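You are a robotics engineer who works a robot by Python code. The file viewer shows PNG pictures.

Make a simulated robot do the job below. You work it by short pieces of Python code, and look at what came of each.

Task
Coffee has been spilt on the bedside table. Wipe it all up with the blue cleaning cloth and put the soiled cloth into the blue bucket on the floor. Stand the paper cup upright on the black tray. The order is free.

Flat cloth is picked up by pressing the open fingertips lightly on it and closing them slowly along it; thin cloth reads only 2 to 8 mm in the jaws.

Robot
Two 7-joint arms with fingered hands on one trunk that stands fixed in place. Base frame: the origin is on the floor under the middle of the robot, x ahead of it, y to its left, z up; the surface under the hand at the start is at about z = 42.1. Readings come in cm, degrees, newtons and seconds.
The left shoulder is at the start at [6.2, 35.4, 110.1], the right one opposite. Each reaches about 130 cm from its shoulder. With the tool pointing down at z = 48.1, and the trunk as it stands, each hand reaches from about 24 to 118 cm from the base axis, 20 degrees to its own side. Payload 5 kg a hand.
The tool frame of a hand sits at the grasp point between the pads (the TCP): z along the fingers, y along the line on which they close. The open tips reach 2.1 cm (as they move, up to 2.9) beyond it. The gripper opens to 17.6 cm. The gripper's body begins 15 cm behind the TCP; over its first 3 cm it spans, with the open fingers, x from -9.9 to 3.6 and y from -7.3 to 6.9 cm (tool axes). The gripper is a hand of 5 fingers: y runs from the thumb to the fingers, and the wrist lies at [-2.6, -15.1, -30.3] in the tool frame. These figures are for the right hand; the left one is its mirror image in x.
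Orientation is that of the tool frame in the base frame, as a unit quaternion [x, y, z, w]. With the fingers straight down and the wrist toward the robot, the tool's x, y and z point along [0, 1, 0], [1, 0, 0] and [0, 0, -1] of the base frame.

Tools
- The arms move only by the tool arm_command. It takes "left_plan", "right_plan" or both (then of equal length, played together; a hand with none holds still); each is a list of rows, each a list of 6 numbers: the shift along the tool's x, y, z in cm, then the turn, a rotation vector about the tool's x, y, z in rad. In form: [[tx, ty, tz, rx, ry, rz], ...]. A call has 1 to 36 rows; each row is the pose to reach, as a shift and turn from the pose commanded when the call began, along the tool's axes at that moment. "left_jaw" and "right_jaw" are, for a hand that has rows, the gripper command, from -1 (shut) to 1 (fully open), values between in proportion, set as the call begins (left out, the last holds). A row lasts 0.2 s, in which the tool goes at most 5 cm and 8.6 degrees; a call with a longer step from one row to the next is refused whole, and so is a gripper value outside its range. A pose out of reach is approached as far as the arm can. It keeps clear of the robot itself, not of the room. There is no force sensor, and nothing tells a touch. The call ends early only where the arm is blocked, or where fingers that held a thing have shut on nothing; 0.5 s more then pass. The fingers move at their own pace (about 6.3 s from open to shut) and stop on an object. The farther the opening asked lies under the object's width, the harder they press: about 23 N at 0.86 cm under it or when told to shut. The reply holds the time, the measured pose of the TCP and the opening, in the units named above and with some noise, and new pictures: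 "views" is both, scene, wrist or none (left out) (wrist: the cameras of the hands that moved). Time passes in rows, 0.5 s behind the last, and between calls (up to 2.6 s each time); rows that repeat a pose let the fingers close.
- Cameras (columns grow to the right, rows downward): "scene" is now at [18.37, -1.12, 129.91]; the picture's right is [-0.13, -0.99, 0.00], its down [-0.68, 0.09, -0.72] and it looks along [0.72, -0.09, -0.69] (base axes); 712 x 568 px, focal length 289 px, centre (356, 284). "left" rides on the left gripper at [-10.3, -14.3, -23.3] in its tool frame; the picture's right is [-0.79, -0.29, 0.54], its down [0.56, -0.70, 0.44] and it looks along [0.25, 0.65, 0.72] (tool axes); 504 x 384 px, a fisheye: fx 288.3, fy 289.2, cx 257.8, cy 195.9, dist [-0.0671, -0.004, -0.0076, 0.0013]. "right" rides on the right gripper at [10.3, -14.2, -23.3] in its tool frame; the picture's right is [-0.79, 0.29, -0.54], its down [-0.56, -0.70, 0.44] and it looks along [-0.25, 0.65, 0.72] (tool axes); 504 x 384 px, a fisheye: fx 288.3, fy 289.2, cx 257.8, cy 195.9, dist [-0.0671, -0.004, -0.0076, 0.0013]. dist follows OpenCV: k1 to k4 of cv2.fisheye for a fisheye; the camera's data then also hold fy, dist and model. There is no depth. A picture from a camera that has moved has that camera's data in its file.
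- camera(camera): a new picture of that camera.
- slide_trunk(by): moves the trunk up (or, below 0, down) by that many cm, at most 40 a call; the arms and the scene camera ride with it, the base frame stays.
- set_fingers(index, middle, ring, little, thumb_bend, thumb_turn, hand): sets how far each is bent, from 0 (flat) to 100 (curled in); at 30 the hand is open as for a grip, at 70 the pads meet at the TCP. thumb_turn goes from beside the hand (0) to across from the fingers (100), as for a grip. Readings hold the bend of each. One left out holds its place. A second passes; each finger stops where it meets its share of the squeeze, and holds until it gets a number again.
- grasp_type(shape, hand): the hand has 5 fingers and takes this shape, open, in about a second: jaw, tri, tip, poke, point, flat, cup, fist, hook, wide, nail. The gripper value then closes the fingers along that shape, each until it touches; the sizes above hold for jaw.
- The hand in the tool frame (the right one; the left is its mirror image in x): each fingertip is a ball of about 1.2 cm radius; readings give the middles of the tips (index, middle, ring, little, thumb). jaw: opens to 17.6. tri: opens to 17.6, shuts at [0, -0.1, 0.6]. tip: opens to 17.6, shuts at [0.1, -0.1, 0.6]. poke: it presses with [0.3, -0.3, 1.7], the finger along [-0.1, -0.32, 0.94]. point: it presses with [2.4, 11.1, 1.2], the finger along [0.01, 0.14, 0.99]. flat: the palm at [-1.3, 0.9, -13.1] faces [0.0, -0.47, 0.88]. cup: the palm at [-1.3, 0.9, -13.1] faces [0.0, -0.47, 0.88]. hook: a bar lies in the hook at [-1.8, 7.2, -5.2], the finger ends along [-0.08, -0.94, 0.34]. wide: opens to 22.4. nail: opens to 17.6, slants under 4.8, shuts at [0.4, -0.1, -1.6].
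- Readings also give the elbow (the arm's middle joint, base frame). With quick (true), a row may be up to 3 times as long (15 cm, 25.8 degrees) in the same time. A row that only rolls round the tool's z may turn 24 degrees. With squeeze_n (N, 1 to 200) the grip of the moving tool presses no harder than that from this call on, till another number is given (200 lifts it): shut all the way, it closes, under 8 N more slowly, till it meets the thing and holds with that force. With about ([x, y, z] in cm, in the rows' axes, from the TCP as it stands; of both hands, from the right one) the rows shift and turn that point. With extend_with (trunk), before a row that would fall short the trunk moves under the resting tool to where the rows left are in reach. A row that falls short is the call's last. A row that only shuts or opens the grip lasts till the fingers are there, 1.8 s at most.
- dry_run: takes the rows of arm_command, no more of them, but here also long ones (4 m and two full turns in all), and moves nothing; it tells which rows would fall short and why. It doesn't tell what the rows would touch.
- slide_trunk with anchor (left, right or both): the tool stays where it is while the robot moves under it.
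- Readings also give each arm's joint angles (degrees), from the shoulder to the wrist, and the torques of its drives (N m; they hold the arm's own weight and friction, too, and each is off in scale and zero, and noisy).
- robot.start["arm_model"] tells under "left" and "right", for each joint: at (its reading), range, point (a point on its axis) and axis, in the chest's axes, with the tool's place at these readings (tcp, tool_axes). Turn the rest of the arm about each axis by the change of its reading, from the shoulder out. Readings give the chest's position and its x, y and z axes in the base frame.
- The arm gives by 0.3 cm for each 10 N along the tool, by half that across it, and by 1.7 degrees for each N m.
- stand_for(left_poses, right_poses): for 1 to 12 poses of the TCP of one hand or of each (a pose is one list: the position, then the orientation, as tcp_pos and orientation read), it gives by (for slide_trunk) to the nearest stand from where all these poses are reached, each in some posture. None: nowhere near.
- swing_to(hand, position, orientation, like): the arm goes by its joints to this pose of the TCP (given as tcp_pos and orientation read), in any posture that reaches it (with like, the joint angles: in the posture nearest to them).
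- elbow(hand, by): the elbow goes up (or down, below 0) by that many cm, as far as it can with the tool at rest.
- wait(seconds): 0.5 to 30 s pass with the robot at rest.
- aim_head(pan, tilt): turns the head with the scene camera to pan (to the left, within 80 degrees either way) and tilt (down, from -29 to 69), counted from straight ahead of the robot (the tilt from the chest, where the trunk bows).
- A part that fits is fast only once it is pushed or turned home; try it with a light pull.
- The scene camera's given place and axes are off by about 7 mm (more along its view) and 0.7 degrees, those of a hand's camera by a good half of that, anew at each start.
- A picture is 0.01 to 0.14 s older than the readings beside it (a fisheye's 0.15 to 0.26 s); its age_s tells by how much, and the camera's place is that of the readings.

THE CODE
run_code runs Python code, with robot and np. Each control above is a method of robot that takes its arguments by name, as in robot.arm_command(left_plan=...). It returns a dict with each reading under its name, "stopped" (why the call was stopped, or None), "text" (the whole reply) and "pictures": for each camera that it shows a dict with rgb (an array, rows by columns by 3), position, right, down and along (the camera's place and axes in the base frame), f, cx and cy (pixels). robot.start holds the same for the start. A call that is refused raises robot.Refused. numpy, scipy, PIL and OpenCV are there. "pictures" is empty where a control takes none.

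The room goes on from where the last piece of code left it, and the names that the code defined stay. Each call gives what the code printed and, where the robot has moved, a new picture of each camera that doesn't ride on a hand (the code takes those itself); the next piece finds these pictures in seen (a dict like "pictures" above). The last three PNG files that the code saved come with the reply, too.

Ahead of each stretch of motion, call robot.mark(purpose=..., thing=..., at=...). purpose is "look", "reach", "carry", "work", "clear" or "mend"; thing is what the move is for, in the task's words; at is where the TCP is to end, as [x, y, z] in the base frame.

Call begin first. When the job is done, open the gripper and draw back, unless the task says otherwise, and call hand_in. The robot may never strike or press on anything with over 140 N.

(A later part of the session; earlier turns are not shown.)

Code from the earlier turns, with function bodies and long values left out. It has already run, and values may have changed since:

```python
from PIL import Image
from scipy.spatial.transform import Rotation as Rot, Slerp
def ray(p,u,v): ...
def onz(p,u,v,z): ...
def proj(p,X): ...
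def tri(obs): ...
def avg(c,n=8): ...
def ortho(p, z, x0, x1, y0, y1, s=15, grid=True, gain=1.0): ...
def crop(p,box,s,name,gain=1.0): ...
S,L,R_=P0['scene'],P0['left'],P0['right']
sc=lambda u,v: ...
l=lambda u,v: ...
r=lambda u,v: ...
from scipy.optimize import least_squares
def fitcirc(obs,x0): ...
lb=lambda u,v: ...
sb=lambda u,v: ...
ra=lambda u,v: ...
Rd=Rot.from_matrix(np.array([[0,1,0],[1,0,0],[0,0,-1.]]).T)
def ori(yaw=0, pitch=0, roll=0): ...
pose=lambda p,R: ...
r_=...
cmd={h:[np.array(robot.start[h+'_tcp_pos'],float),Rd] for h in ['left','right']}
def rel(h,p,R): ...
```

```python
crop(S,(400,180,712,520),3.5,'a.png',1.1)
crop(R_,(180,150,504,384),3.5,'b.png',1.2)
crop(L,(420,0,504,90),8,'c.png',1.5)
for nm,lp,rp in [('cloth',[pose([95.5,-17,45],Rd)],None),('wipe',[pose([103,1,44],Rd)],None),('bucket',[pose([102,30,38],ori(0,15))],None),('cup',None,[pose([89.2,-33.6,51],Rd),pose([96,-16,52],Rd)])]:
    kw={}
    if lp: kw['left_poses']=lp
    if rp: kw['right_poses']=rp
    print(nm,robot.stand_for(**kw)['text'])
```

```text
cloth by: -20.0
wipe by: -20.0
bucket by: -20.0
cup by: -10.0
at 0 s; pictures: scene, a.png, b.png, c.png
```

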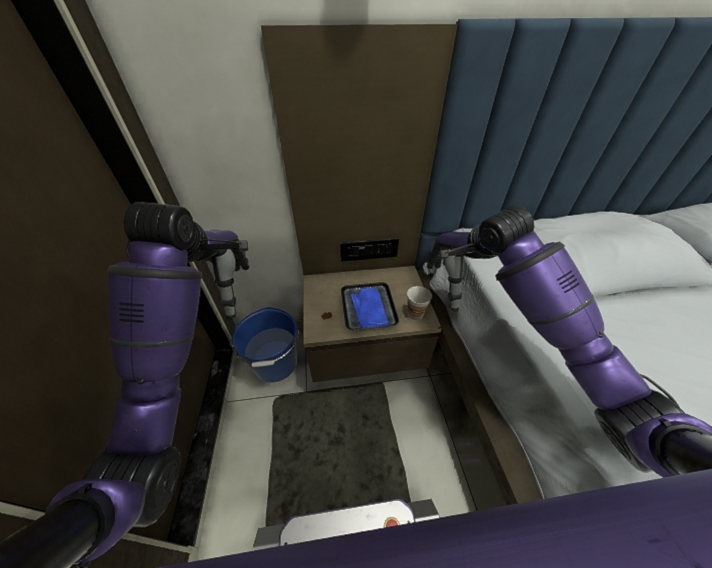

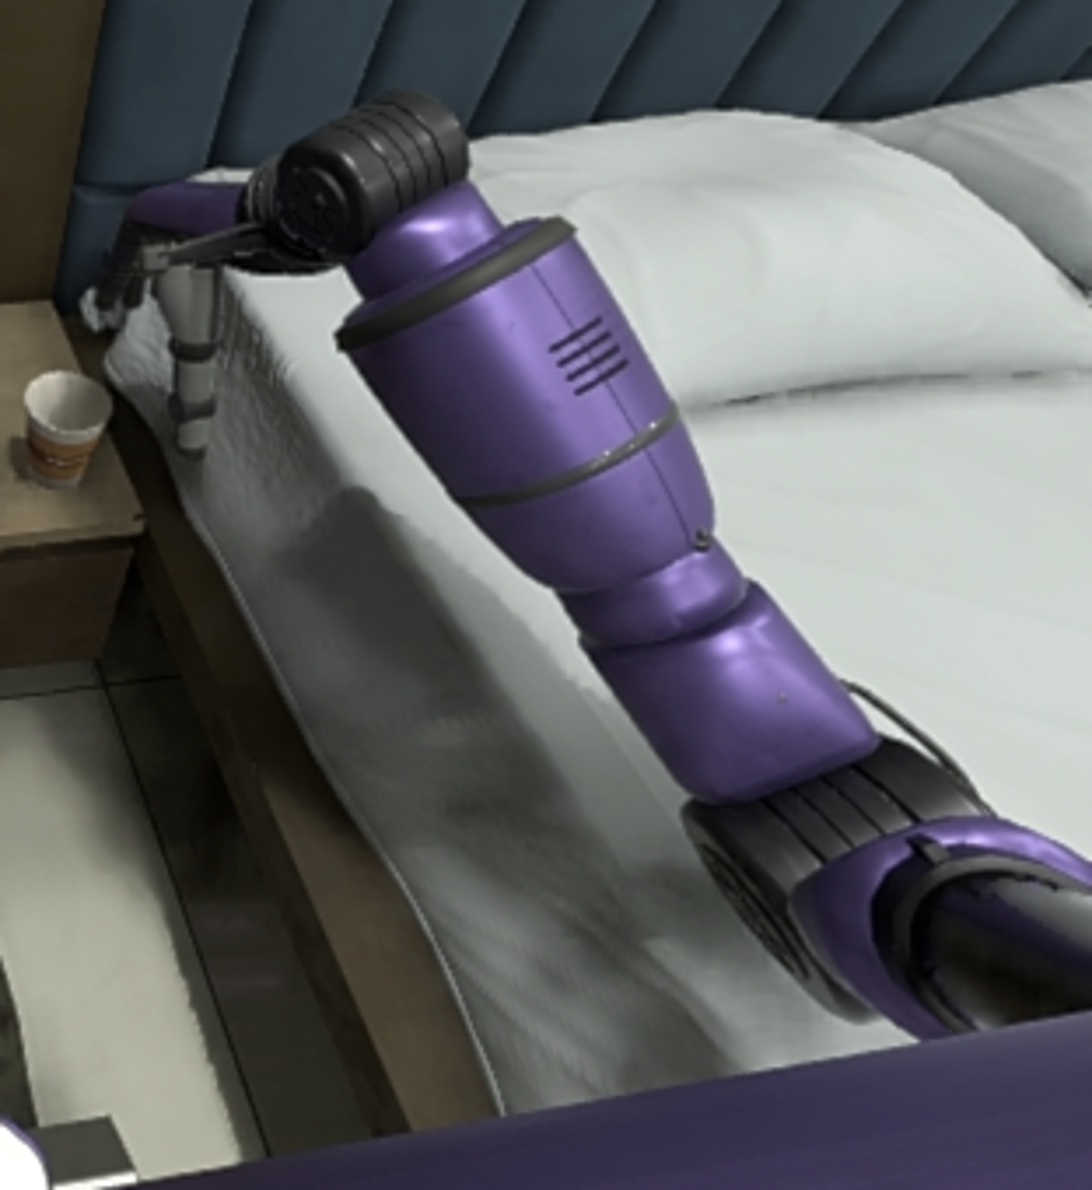

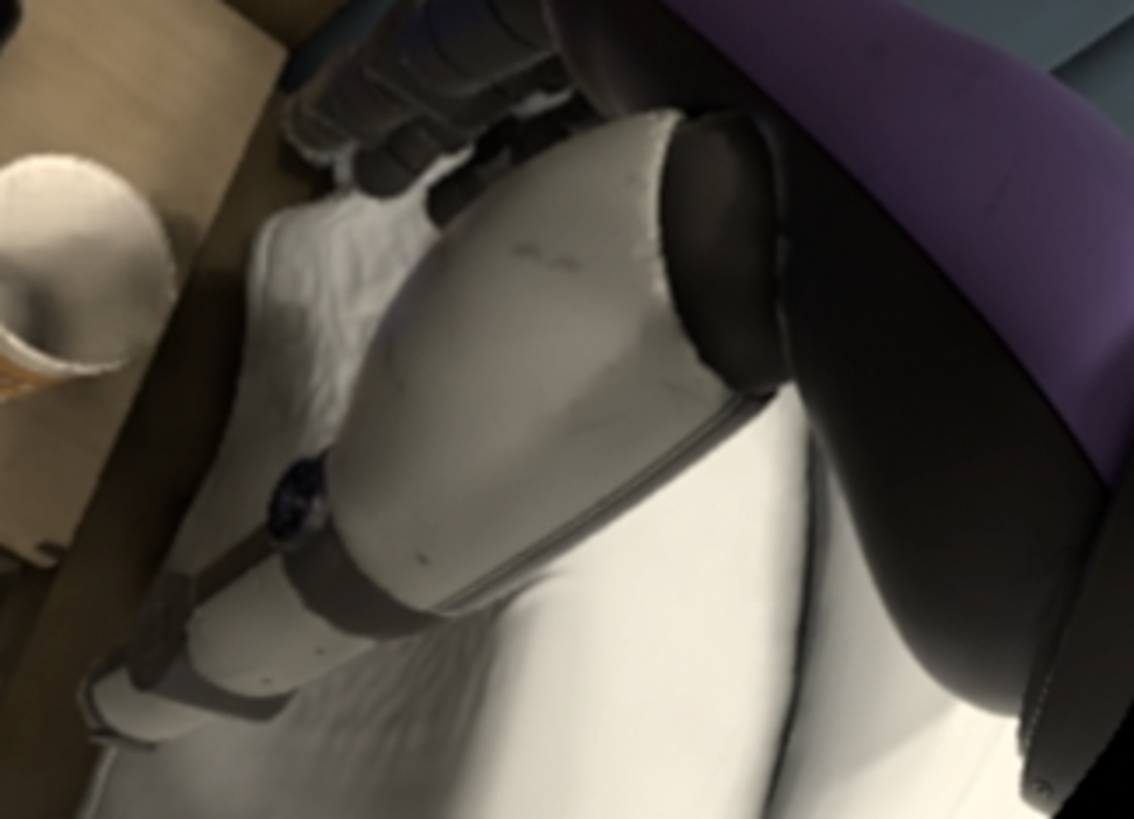

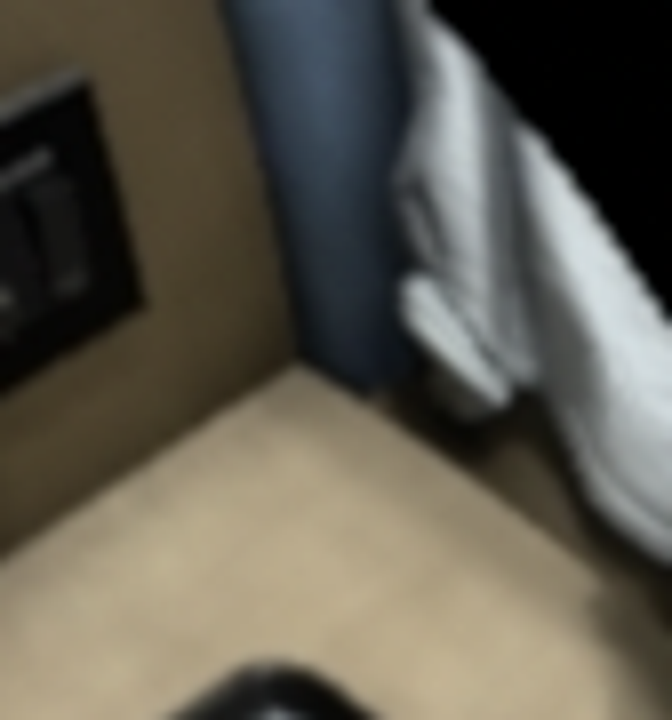

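```python
sa=lambda u,v:(S,400+u/3.5-0.5,180+v/3.5-0.5)
rb=lambda u,v:(R_,180+u/3.5-0.5,150+v/3.5-0.5)
for z in [45,50,55,60,65]:
    print(z,'edge scene',[onz(*sa(u,v),z)[:2].round(1).tolist() for u,v in [(240,290),(290,370),(370,490),(600,690)]],'right',[onz(*rb(u,v),z)[:2].round(1).tolist() for u,v in [(500,630),(465,800)]])
    print('   pillow scene',[onz(*sa(u,v),z)[:2].round(1).tolist() for u,v in [(700,407),(1000,376)]],'right',[onz(*rb(u,v),z)[:2].round(1).tolist() for u,v in [(812,450),(775,800)]])
print(tri([sa(105,365),rb(258,235)]))
print(tri([sa(82,300),(L,420+403/8-.5,300/8-.5)]))
```

```text
45 edge scene [[114.8, -65.7], [99.4, -65.6], [80.5, -65.9], [55.8, -75.1]] right [[87.6, -67.0], [76.7, -67.6]]
   pillow scene [[87.5, -110.5], [87.8, -150.3]] right [[117.0, -104.1], [82.0, -103.5]]
50 edge scene [[109.1, -61.9], [94.6, -61.8], [76.9, -62.1], [53.6, -70.8]] right [[85.4, -62.4], [75.8, -63.0]]
   pillow scene [[83.4, -104.0], [83.7, -141.5]] right [[111.3, -95.1], [80.5, -94.6]]
55 edge scene [[103.4, -58.1], [89.9, -58.0], [73.2, -58.3], [51.4, -66.4]] right [[83.1, -57.8], [74.8, -58.3]]
   pillow scene [[79.4, -97.6], [79.6, -132.7]] right [[105.6, -86.2], [78.9, -85.8]]
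60 edge scene [[97.7, -54.3], [85.1, -54.2], [69.5, -54.5], [49.2, -62.1]] right [[80.9, -53.3], [73.9, -53.7]]
   pillow scene [[75.3, -91.2], [75.5, -124.0]] right [[99.9, -77.2], [77.3, -76.9]]
65 edge scene [[92.1, -50.5], [80.3, -50.4], [65.9, -50.7], [47.0, -57.7]] right [[78.7, -48.7], [73.0, -49.1]]
   pillow scene [[71.2, -84.7], [71.4, -115.2]] right [[94.2, -68.3], [75.8, -68.0]]
(array([100.97, -42.96,  46.83]), [0.37, 0.37])
(array([114.23, -43.85,  46.51]), [0.4, 0.4])
at 0 s; pictures: none, as the robot has not moved
```

```python
def show(r,hs=('left','right')):
    print('t',r['time'],'stopped',r['stopped'],'chest',r.get('chest position'))
    for h in hs:
        print(h,r[h+'_tcp_pos'],r[h+'_orientation'],'w',r[h+'_grip_width'],'elbow',r[h+'_elbow'])
        print('   q',r[h+'_joint angles'],'tau',r[h+'_joint torques'])
        print('   bend',r[h+'_bend'],'tips',r[h+'_fingertips'])
robot.mark(purpose='reach',thing='blue cleaning cloth',at=[95.5,-17,46])
r1=robot.elbow(hand='right',by=10)
show(r1,['right'])
if r1['right_elbow'][2]>79:
    r1=robot.slide_trunk(by=-12,anchor='right')
    show(r1); print(r1['chest axes'])
```

```text
t 1.4 stopped None chest [5.82, 0.02, 110.34]
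right [82.98, -38.6, 63.93] [0.707, 0.707, -0.005, 0.001] w 17.59 elbow [31.44, -68.29, 82.52]
   q [48.1, 44.0, -38.6, 107.9, 33.8, -79.9, 40.4] tau [71.57, 13.03, 25.43, 22.5, -3.3, 4.29, -0.56]
   bend [30.0, 30.0, 30.0, 30.0, 30.0, 97.0] tips [[1.16, 9.99, 0.62], [-1.86, 9.97, 0.75], [-4.8, 10.09, 0.01], [-7.56, 9.87, -3.16], [0.05, -10.06, 0.48]]
t 3.9 stopped None chest [8.8, -0.07, 98.33]
left [83.19, 25.95, 58.67] [0.707, 0.707, -0.001, -0.001] w 17.57 elbow [36.59, 36.66, 56.05]
   q [45.6, 2.2, -9.9, 113.9, 0.6, -104.8, 10.2] tau [59.49, -2.32, 4.81, 28.2, -0.33, 5.1, -0.04]
   bend [30.0, 30.0, 30.0, 30.0, 30.0, 97.0] tips [[-1.04, 9.93, 0.67], [1.94, 10.0, 0.71], [4.82, 10.06, 0.01], [7.51, 9.83, -3.21], [-0.02, -10.14, 0.44]]
right [82.99, -38.5, 64.05] [0.707, 0.707, -0.001, -0.001] w 17.59 elbow [36.91, -69.32, 73.95]
   q [60.9, 45.1, -33.0, 115.2, 40.6, -92.1, 40.5] tau [71.46, 12.71, 24.22, 17.65, -3.42, 4.56, -0.39]
   bend [30.0, 30.0, 30.0, 30.0, 30.0, 97.0] tips [[1.16, 9.99, 0.62], [-1.86, 9.97, 0.75], [-4.8, 10.09, 0.01], [-7.56, 9.87, -3.16], [0.05, -10.06, 0.48]]
[[0.9533, -0.0001, -0.3021], [0.0001, 1.0, 0.0], [0.3021, 0.0, 0.9533]]
at 4 s; pictures: scene
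```

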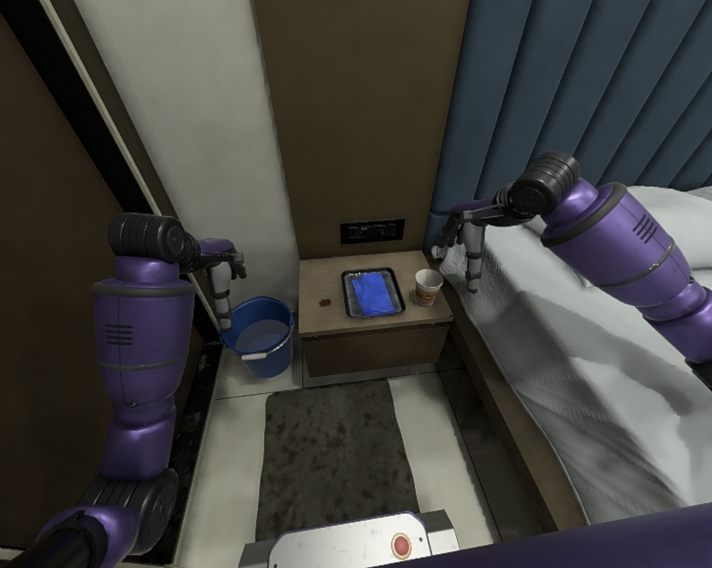

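```python
cmd['left']=[np.array(r1['left_tcp_pos'],float),Rd]
cmd['right']=[np.array(r1['right_tcp_pos'],float),Rd]
LOG=[]
def path(h,wps,step=4.0,ang=7.0):
    p,R=cmd[h]; out=[]
    for w in wps:
        q=np.array(w[0],float); Q=w[1] if len(w)>1 and w[1] is not None else R
        st=w[2] if len(w)>2 else step
        rv=(R.inv()*Q).as_rotvec()
        n=max(1,int(np.ceil(np.linalg.norm(q-p)/st-1e-6)),int(np.ceil(np.degrees(np.linalg.norm(rv))/ang)))
        for i in range(1,n+1): out.append((p+(q-p)*i/n,R*Rot.from_rotvec(rv*i/n)))
        p,R=q,Q
    return out
def play(poses,**kw):
    n=max(len(v) for v in poses.values())
    for h,v in poses.items():
        v=v+[v[-1]]*(n-len(v))
        kw[h+'_plan']=[rel(h,p,R) for p,R in v]
    r=robot.arm_command(**kw); LOG.append(r)
    for h,v in poses.items():
        if r['stopped'] is None: cmd[h]=[np.array(v[-1][0],float),v[-1][1]]
        else:
            print('STOPPED',r['stopped']); cmd[h]=[np.array(r[h+'_tcp_pos'],float),Rot.from_quat(r[h+'_orientation'])]
    return r
def go(h,wps,step=4.0,**kw): return play({h:path(h,wps,step)},**kw)
jaw=lambda w: float(np.clip(w/17.6*2-1,-1,1))
def fk(h,r):
    m=robot.start['arm_model'][h]; dq=np.radians(np.array(r[h+'_joint angles'])-m['at'])
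    Rm=np.eye(3); t=np.zeros(3); pts=[];ax=[]
    for i in range(7):
        p=Rm@np.array(m['point'][i])+t; a=Rm@np.array(m['axis'][i]); pts.append(p);ax.append(a)
        Q=Rot.from_rotvec(a*dq[i]).as_matrix(); Rm=Q@Rm; t=Q@(t-p)+p
    C=np.array(r['chest axes']).T; c=np.array(r['chest position'])
    tcp=C@(Rm@np.array(m['tcp'])+t)+c
    pts=[C@p+c for p in pts]; ax=[C@a for a in ax]
    J=np.array([np.cross(a,(tcp-p)/100) for a,p in zip(ax,pts)])
    return tcp,J
def tips(h,r): return (Rot.from_quat(r[h+'_orientation']).apply(r[h+'_fingertips'])+r[h+'_tcp_pos']).round(2)
P1={c:avg(c,5) for c in ['scene','left','right']}
print(robot.camera(camera='left').keys())
r2=go('left',[([93,-8,53],Rd,4.5),([95.3,-17,49.5],Rd,3)],left_jaw=jaw(9.5))
show(r2); print(tips('left',r2)); print(fk('left',r2))
P2={c:avg(c,5) for c in ['scene','left','right']}
crop(P2['left'],(0,0,504,384),2,'a.png',1.3);crop(P2['right'],(0,0,504,384),2,'b.png',1.3)
```

```text
dict_keys(['stopped', 'text', 'taken', 'pictures'])
t 6.8 stopped None chest [8.84, 0.01, 98.31]
left [95.28, -17.03, 49.41] [0.707, 0.707, 0.001, -0.006] w 9.5 elbow [54.2, 23.99, 78.97]
   q [82.7, -9.1, -70.8, 57.6, 24.2, -77.6, 63.2] tau [77.66, -14.82, 24.83, 19.12, -4.04, 2.28, -0.41]
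   bend [48.0, 48.0, 48.0, 48.0, 48.0, 100.0] tips [[-1.0, 6.04, 0.74], [1.93, 5.96, 0.59], [4.83, 6.18, -0.06], [7.45, 6.38, -2.12], [-0.01, -6.1, 0.44]]
right [82.96, -38.53, 63.86] [0.707, 0.707, -0.001, -0.001] w 17.59 elbow [37.0, -69.45, 73.62]
   q [60.9, 45.1, -33.0, 115.2, 40.6, -92.1, 40.5] tau [74.34, 11.21, 25.27, 17.24, -3.34, 4.59, -0.4]
   bend [30.0, 30.0, 30.0, 30.0, 30.0, 97.0] tips [[1.16, 9.99, 0.62], [-1.86, 9.97, 0.75], [-4.8, 10.09, 0.01], [-7.56, 9.87, -3.16], [0.05, -10.06, 0.48]]
[[101.31 -18.02  48.62]
 [101.24 -15.09  48.8 ]
 [101.46 -12.2   49.47]
 [101.68  -9.6   51.56]
 [ 89.18 -17.04  49.01]]
(array([ 94.47959634, -17.07569903,  51.18106521]), array([[ 4.68491528e-01, -9.36983056e-05,  8.52912495e-01],
       [ 4.79138066e-01,  9.69828972e-01, -2.14529270e-01],
       [ 1.37647665e-01, -7.79559980e-02,  3.37993218e-01],
       [-2.54980685e-01, -4.60237585e-01,  3.09313146e-01],
       [-2.65067397e-01, -1.58684291e-01, -1.22611495e-01],
       [ 1.21877367e-01, -2.97432995e-01,  8.47994650e-02],
       [ 2.09100760e-02, -6.18806029e-02,  1.53726611e-02]]))
at 7 s; pictures: scene, a.png, b.png
```

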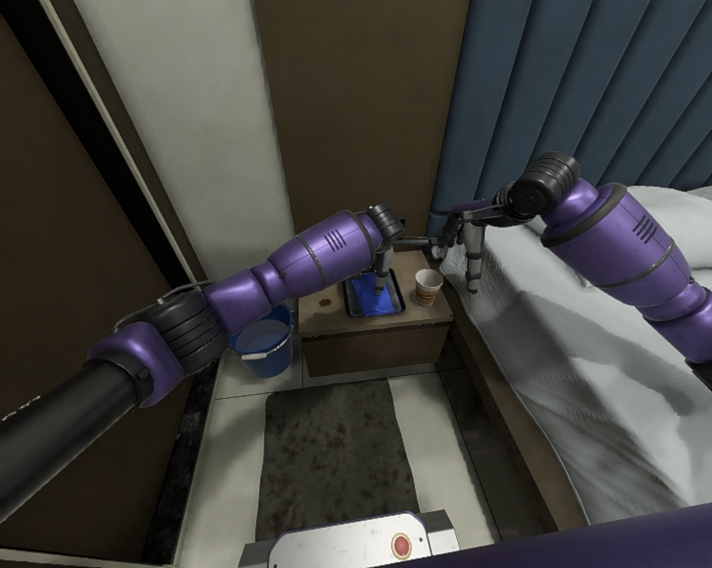

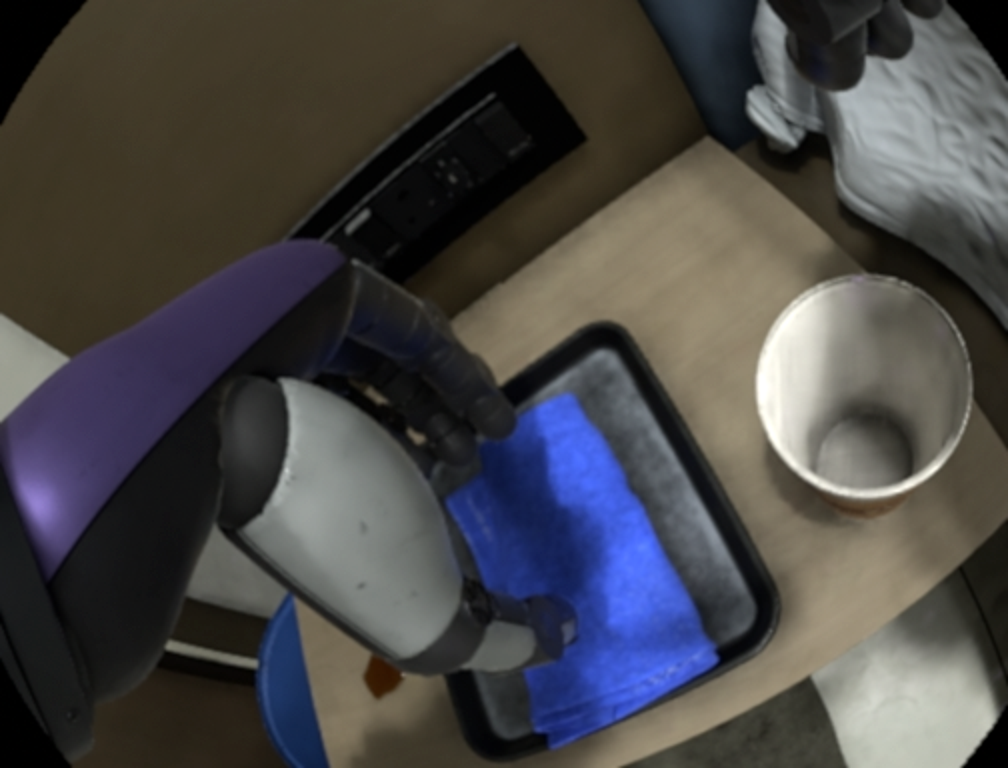

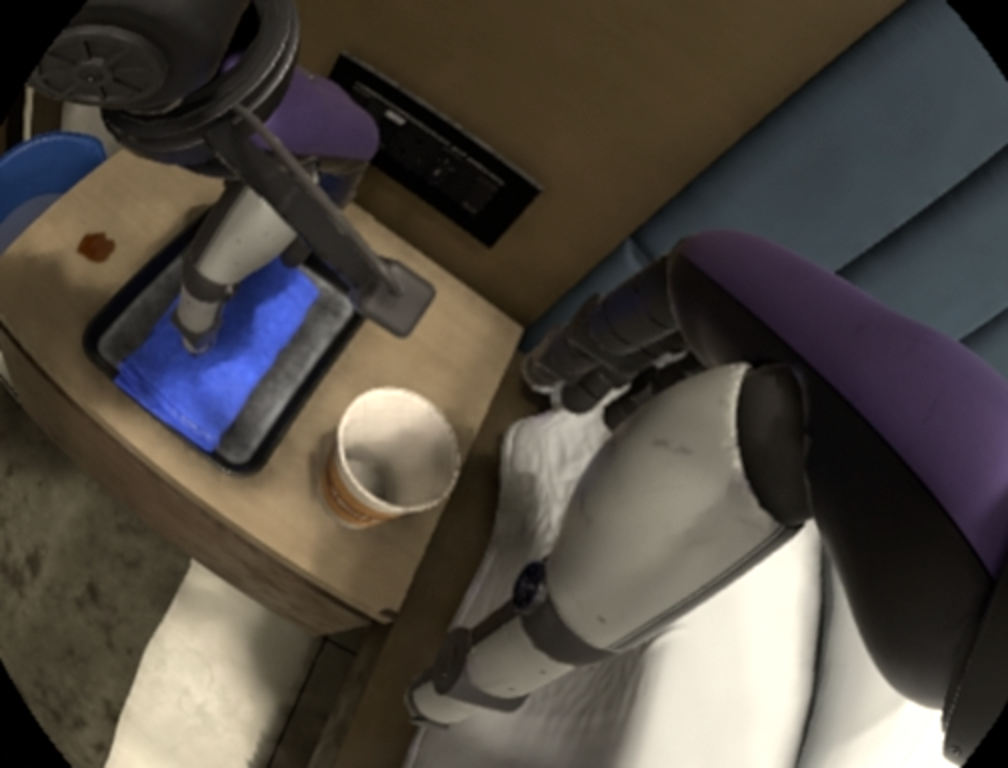

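```python
L2=P2['left'];L1=P1['left']
l2=lambda u,v:(L2,u/2-.5,v/2-.5)
print('cup',fitcirc([ra(870,567),ra(745,700),ra(780,610),ra(775,800),ra(850,868),ra(930,885),ra(1050,770),ra(1020,660),ra(960,595),l2(862,274),l2(756,385),l2(972,385),l2(860,501),l2(785,310),l2(940,305),l2(790,466),l2(938,468)],[90,-34,53,4.5]))
print('back right',tri([l(915,93),r(524,327),l2(708,137)]))
print('cloth FR',tri([r(211,452),l2(719,661)]))
print('cloth FL',tri([r(116,381),l(976,353),l2(551,749)]))
print('cloth BL',tri([r(224,240),l(856,250),l2(446,500)]))
print('cloth BR',tri([r(320,290),l(907,195),l2(573,394)]))
ims=[ortho(c,43.3,80,112,-29,-3,s=18,gain=1.3) for c in [L1,L2,P1['right']]]
Image.fromarray(np.hstack(ims)).save('a.png')
from scipy.ndimage import gaussian_filter as gf
def feat(p,z,box):
    im=ortho(p,z,*box,s=6,grid=False).astype(float).sum(2)
    im=np.log(im+10); f=gf(im,1.2)-gf(im,5); f=f[4:-4,4:-4]; return (f-f.mean())/f.std()
for box in [(87,93,-21,-14),(93,99,-21,-14),(98,104,-20.5,-14)]:
    for a,b in [(L,R_),(L1,R_),(L,L2),(L2,R_)]:
        zs=np.arange(41.5,46,0.1); s=[(feat(a,z,box)*feat(b,z,box)).mean() for z in zs]
        print(box,round(zs[np.argmax(s)],1),round(max(s),2))
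```

```text
cup (array([ 90.1 , -33.98,  51.82,   4.91]), array([-0.  , -0.33, -0.32, -0.2 , -0.02,  0.08,  0.2 ,  0.07,  0.11,
       -0.15,  0.13, -0.11,  0.39,  0.  , -0.2 ,  0.23,  0.12]))
back right (array([119.76, -41.76,  41.78]), [0.37, 0.27, 0.44])
cloth FR (array([ 84.74, -21.67,  43.51]), [0.18, 0.18])
cloth FL (array([ 84.22, -11.17,  43.97]), [0.25, 0.31, 0.28])
cloth BL (array([103.02,  -9.21,  43.52]), [0.28, 0.08, 0.23])
cloth BR (array([104.74, -20.65,  43.42]), [0.21, 0.03, 0.22])
(87, 93, -21, -14) 43.2 0.79
(87, 93, -21, -14) 45.9 0.34
(87, 93, -21, -14) 43.4 0.32
(87, 93, -21, -14) 43.2 0.34
(93, 99, -21, -14) 43.3 0.86
(93, 99, -21, -14) 43.5 0.92
(93, 99, -21, -14) 44.8 0.44
(93, 99, -21, -14) 45.9 0.04
(98, 104, -20.5, -14) 43.5 0.92
(98, 104, -20.5, -14) 43.7 0.94
(98, 104, -20.5, -14) 42.3 0.59
(98, 104, -20.5, -14) 45.4 0.09
at 7 s; pictures: a.png
```

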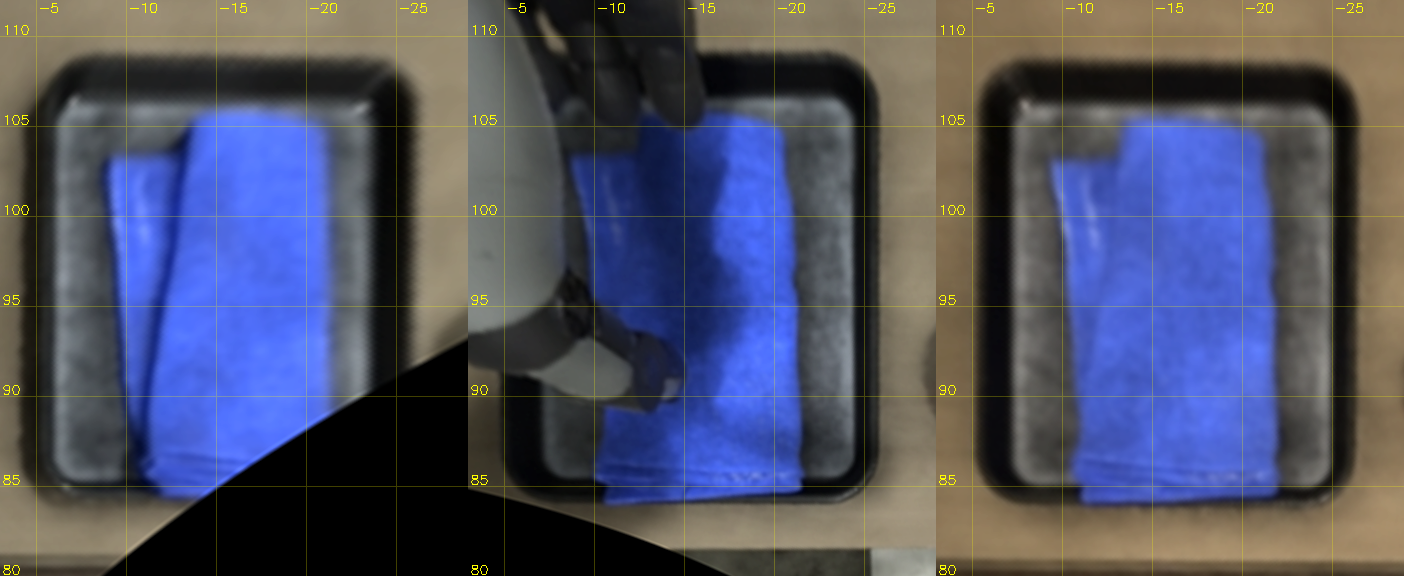

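```python
SIG=np.array([1.5,1.2,0.6,0.6,0.15,0.15,0.15])
def force(h,r,r0):
    _,J=fk(h,r); d=np.array(r[h+'_joint torques'])-r0[h+'_joint torques']
    return np.linalg.lstsq(-J/SIG[:,None],d/SIG,rcond=None)[0].round(1)
def err(h,r):
    return (np.array(r[h+'_tcp_pos'])-cmd[h][0]).round(2), np.degrees((Rot.from_quat(r[h+'_orientation'])*cmd[h][1].inv()).as_rotvec()).round(2)
r0=go('left',[([95,-17,47.2],Rd,1.2),([95,-17,46.6],Rd,0.6)])
print(46.6,err('left',r0),r0['left_joint torques'])
for z in [45.9,45.5,45.2]:
    r3=go('left',[([95,-17,z],Rd,0.4)])
    F=force('left',r3,r0)
    print(z,err('left',r3),r3['left_joint torques'],F,r3['left_grip_width'],r3['left_fingertips'],r3['time'])
    if F[2]>5: break
P3={c:avg(c,4) for c in ['left','right']}
crop(P3['left'],(180,130,420,384),4,'a.png',1.5);crop(P3['right'],(20,60,220,260),5,'b.png',1.5)
```

```text
46.6 (array([-0.06, -0.03,  0.05]), array([-0.08, -0.08,  0.  ])) [77.78, -11.15, 24.33, 18.66, -4.08, 1.97, -0.14]
45.9 (array([0.04, 0.05, 0.05]), array([-0.08, -0.08,  0.  ])) [77.81, -10.84, 25.42, 15.47, -4.16, 1.96, -0.37] [-1.9 -0.2  2.2] 9.5 [[-1.0, 6.04, 0.74], [1.93, 5.96, 0.59], [4.83, 6.18, -0.06], [7.45, 6.38, -2.12], [-0.01, -6.1, 0.44]] 9.3
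45.5 (array([-0.02, -0.08,  0.03]), array([-0.08, -0.08,  0.  ])) [75.02, -9.72, 25.32, 13.72, -4.06, 1.57, -0.35] [-2.5 -1.   4.6] 9.49 [[-1.0, 6.04, 0.74], [1.93, 5.96, 0.59], [4.83, 6.18, -0.06], [7.45, 6.38, -2.12], [-0.01, -6.1, 0.44]] 9.9
45.2 (array([-0.02,  0.  ,  0.09]), array([-0.16, -0.16,  0.08])) [74.99, -10.69, 23.69, 11.66, -3.42, 1.51, 0.0] [-3.3 -0.2  9.2] 9.49 [[-1.13, 6.0, 0.67], [1.93, 5.96, 0.59], [4.83, 6.18, -0.06], [7.45, 6.38, -2.12], [0.03, -6.23, 0.51]] 10.9
at 11 s; pictures: scene, a.png, b.png
```

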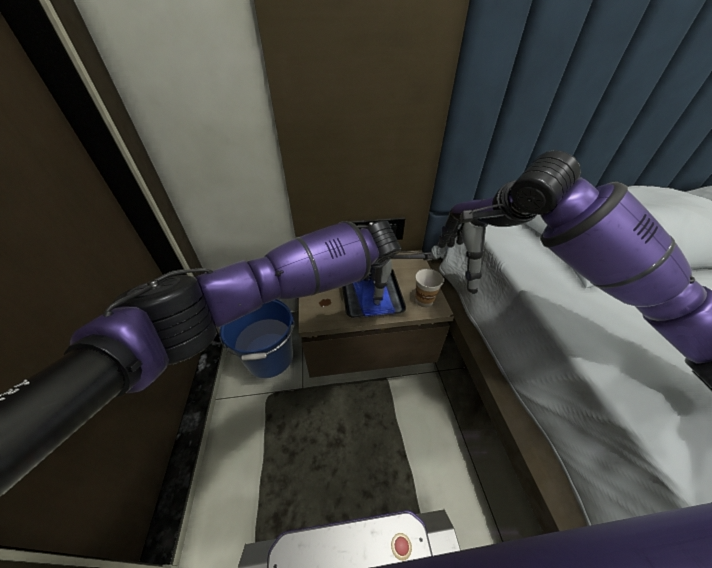

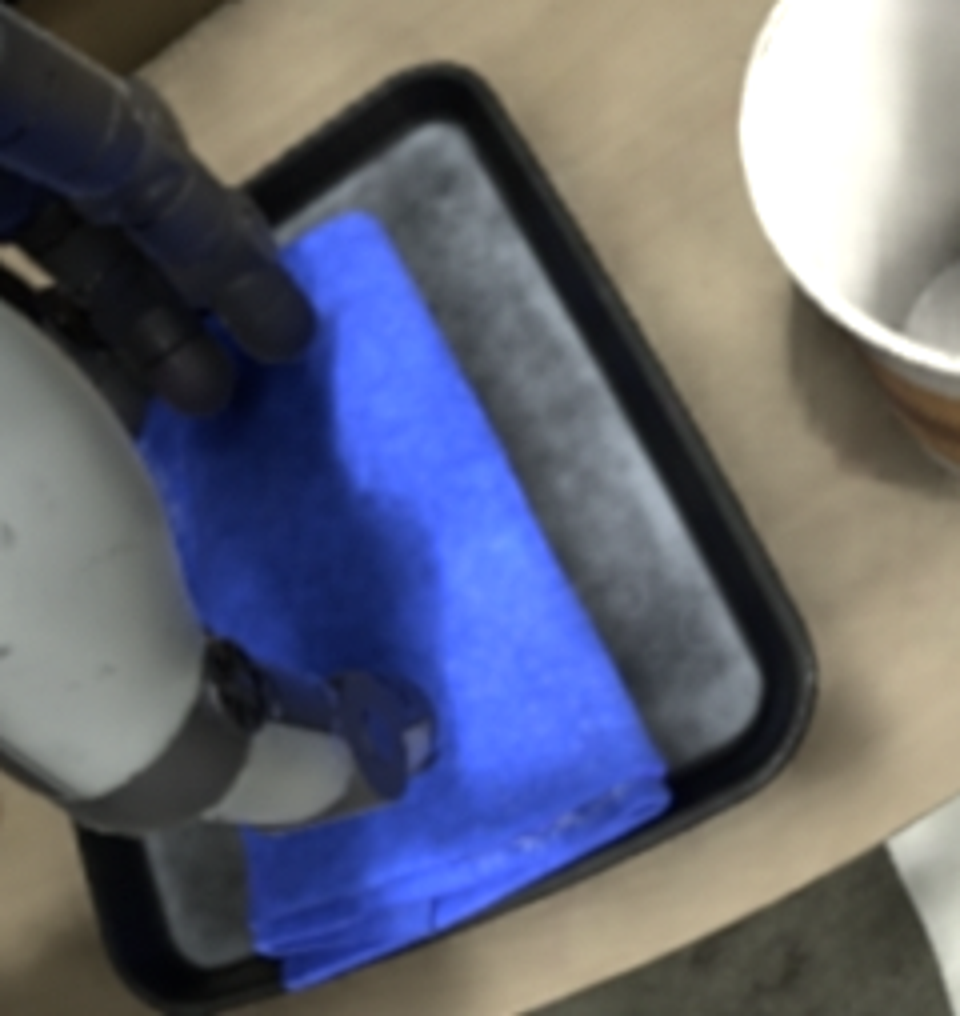

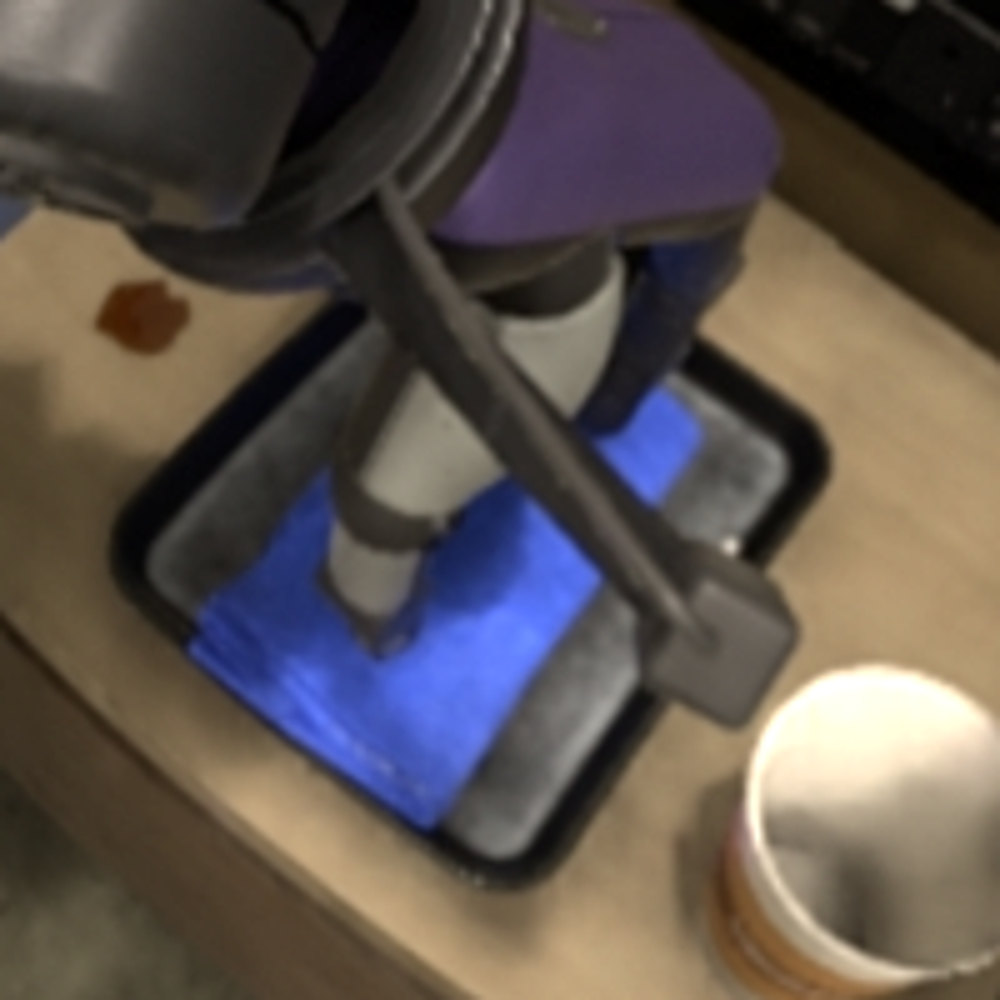

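```python
robot.mark(purpose='reach',thing='blue cleaning cloth',at=[95,-17,44.9])
r4=go('left',[([95,-17,44.9],Rd,0.3/20)],left_jaw=-1)
print(err('left',r4),force('left',r4,r0)); show(r4,['left'])
P4={c:avg(c,4) for c in ['left','right']}
crop(P4['left'],(180,130,420,384),4,'a.png',1.5);crop(P4['right'],(20,60,220,260),5,'b.png',1.5)
```

```text
(array([0.08, 0.05, 0.64]), array([0.08, 0.08, 0.  ])) [-2.9  0.3 15.3]
t 18.9 stopped None chest [8.76, -0.03, 98.28]
left [95.08, -16.95, 45.54] [0.707, 0.707, 0.0, -0.001] w 0.02 elbow [55.28, 25.3, 81.71]
   q [87.2, -7.6, -84.7, 56.3, 33.8, -70.8, 71.4] tau [70.05, -8.97, 21.43, 11.17, -2.44, 1.28, -0.25]
   bend [68.0, 70.0, 71.0, 71.0, 66.0, 100.0] tips [[-1.06, 1.17, 0.79], [1.84, 0.95, 0.84], [4.76, 0.53, 0.09], [7.52, 0.85, -2.11], [-0.01, -2.5, 0.63]]
at 19 s; pictures: scene, a.png, b.png
```

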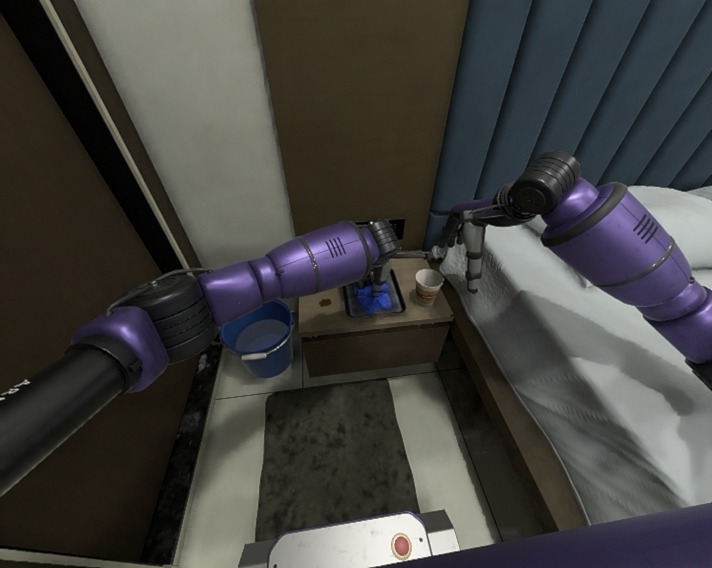

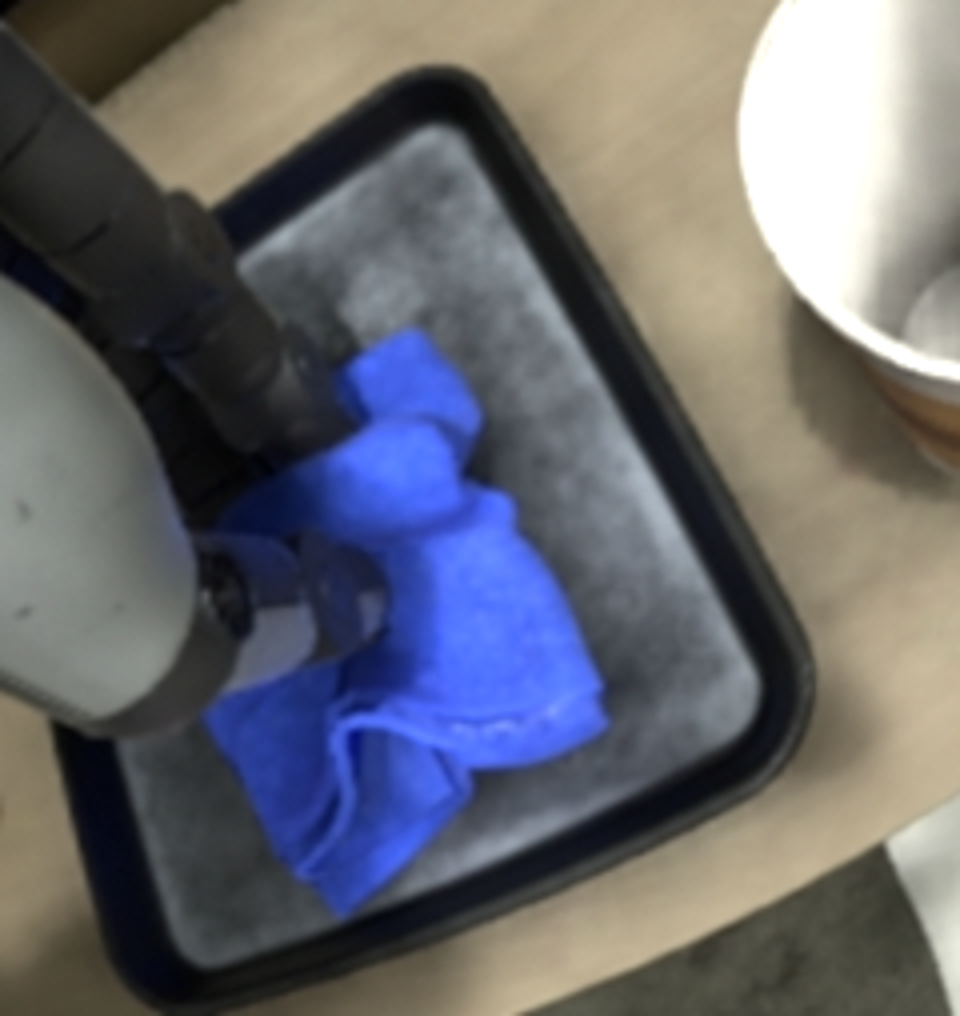

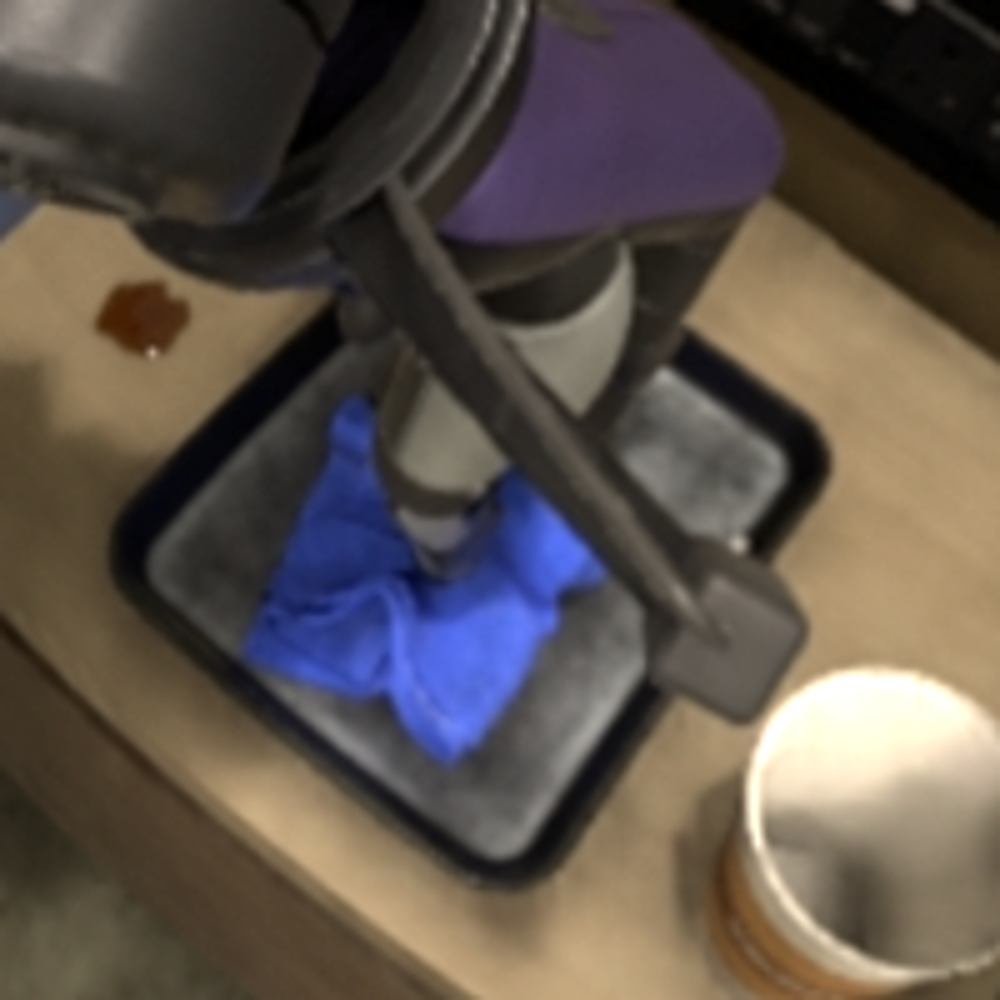

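```python
robot.mark(purpose='carry',thing='blue cleaning cloth',at=[100,1,47])
r5=go('left',[([95,-17,48],Rd,0.8),([95.5,-16,53.5],Rd,1.8)])
print(err('left',r5),force('left',r5,r0)); show(r5,['left'])
P5={c:avg(c,4) for c in ['left','right','scene']}
crop(P5['left'],(180,130,420,384),4,'a.png',1.5);crop(P5['right'],(0,60,200,260),5,'b.png',1.5);crop(P5['scene'],(290,220,450,340),6,'c.png',1.5)
```

```text
(array([-0.03, -0.01, -0.04]), array([0.  , 0.16, 0.  ])) [-4.  -1.6  1.8]
t 21.1 stopped None chest [8.69, 0.03, 98.38]
left [95.47, -16.01, 53.46] [0.707, 0.707, -0.001, -0.001] w 0.02 elbow [57.62, 27.53, 86.73]
   q [93.5, -5.2, -85.4, 61.3, 40.3, -74.7, 71.5] tau [78.4, -7.18, 29.58, 8.67, -4.32, 1.78, -0.26]
   bend [68.0, 70.0, 71.0, 71.0, 67.0, 100.0] tips [[-1.14, 1.06, 0.86], [1.84, 0.95, 0.84], [4.76, 0.53, 0.09], [7.52, 0.85, -2.11], [-0.03, -2.49, 0.75]]
at 22 s; pictures: scene, a.png, b.png, c.png
```

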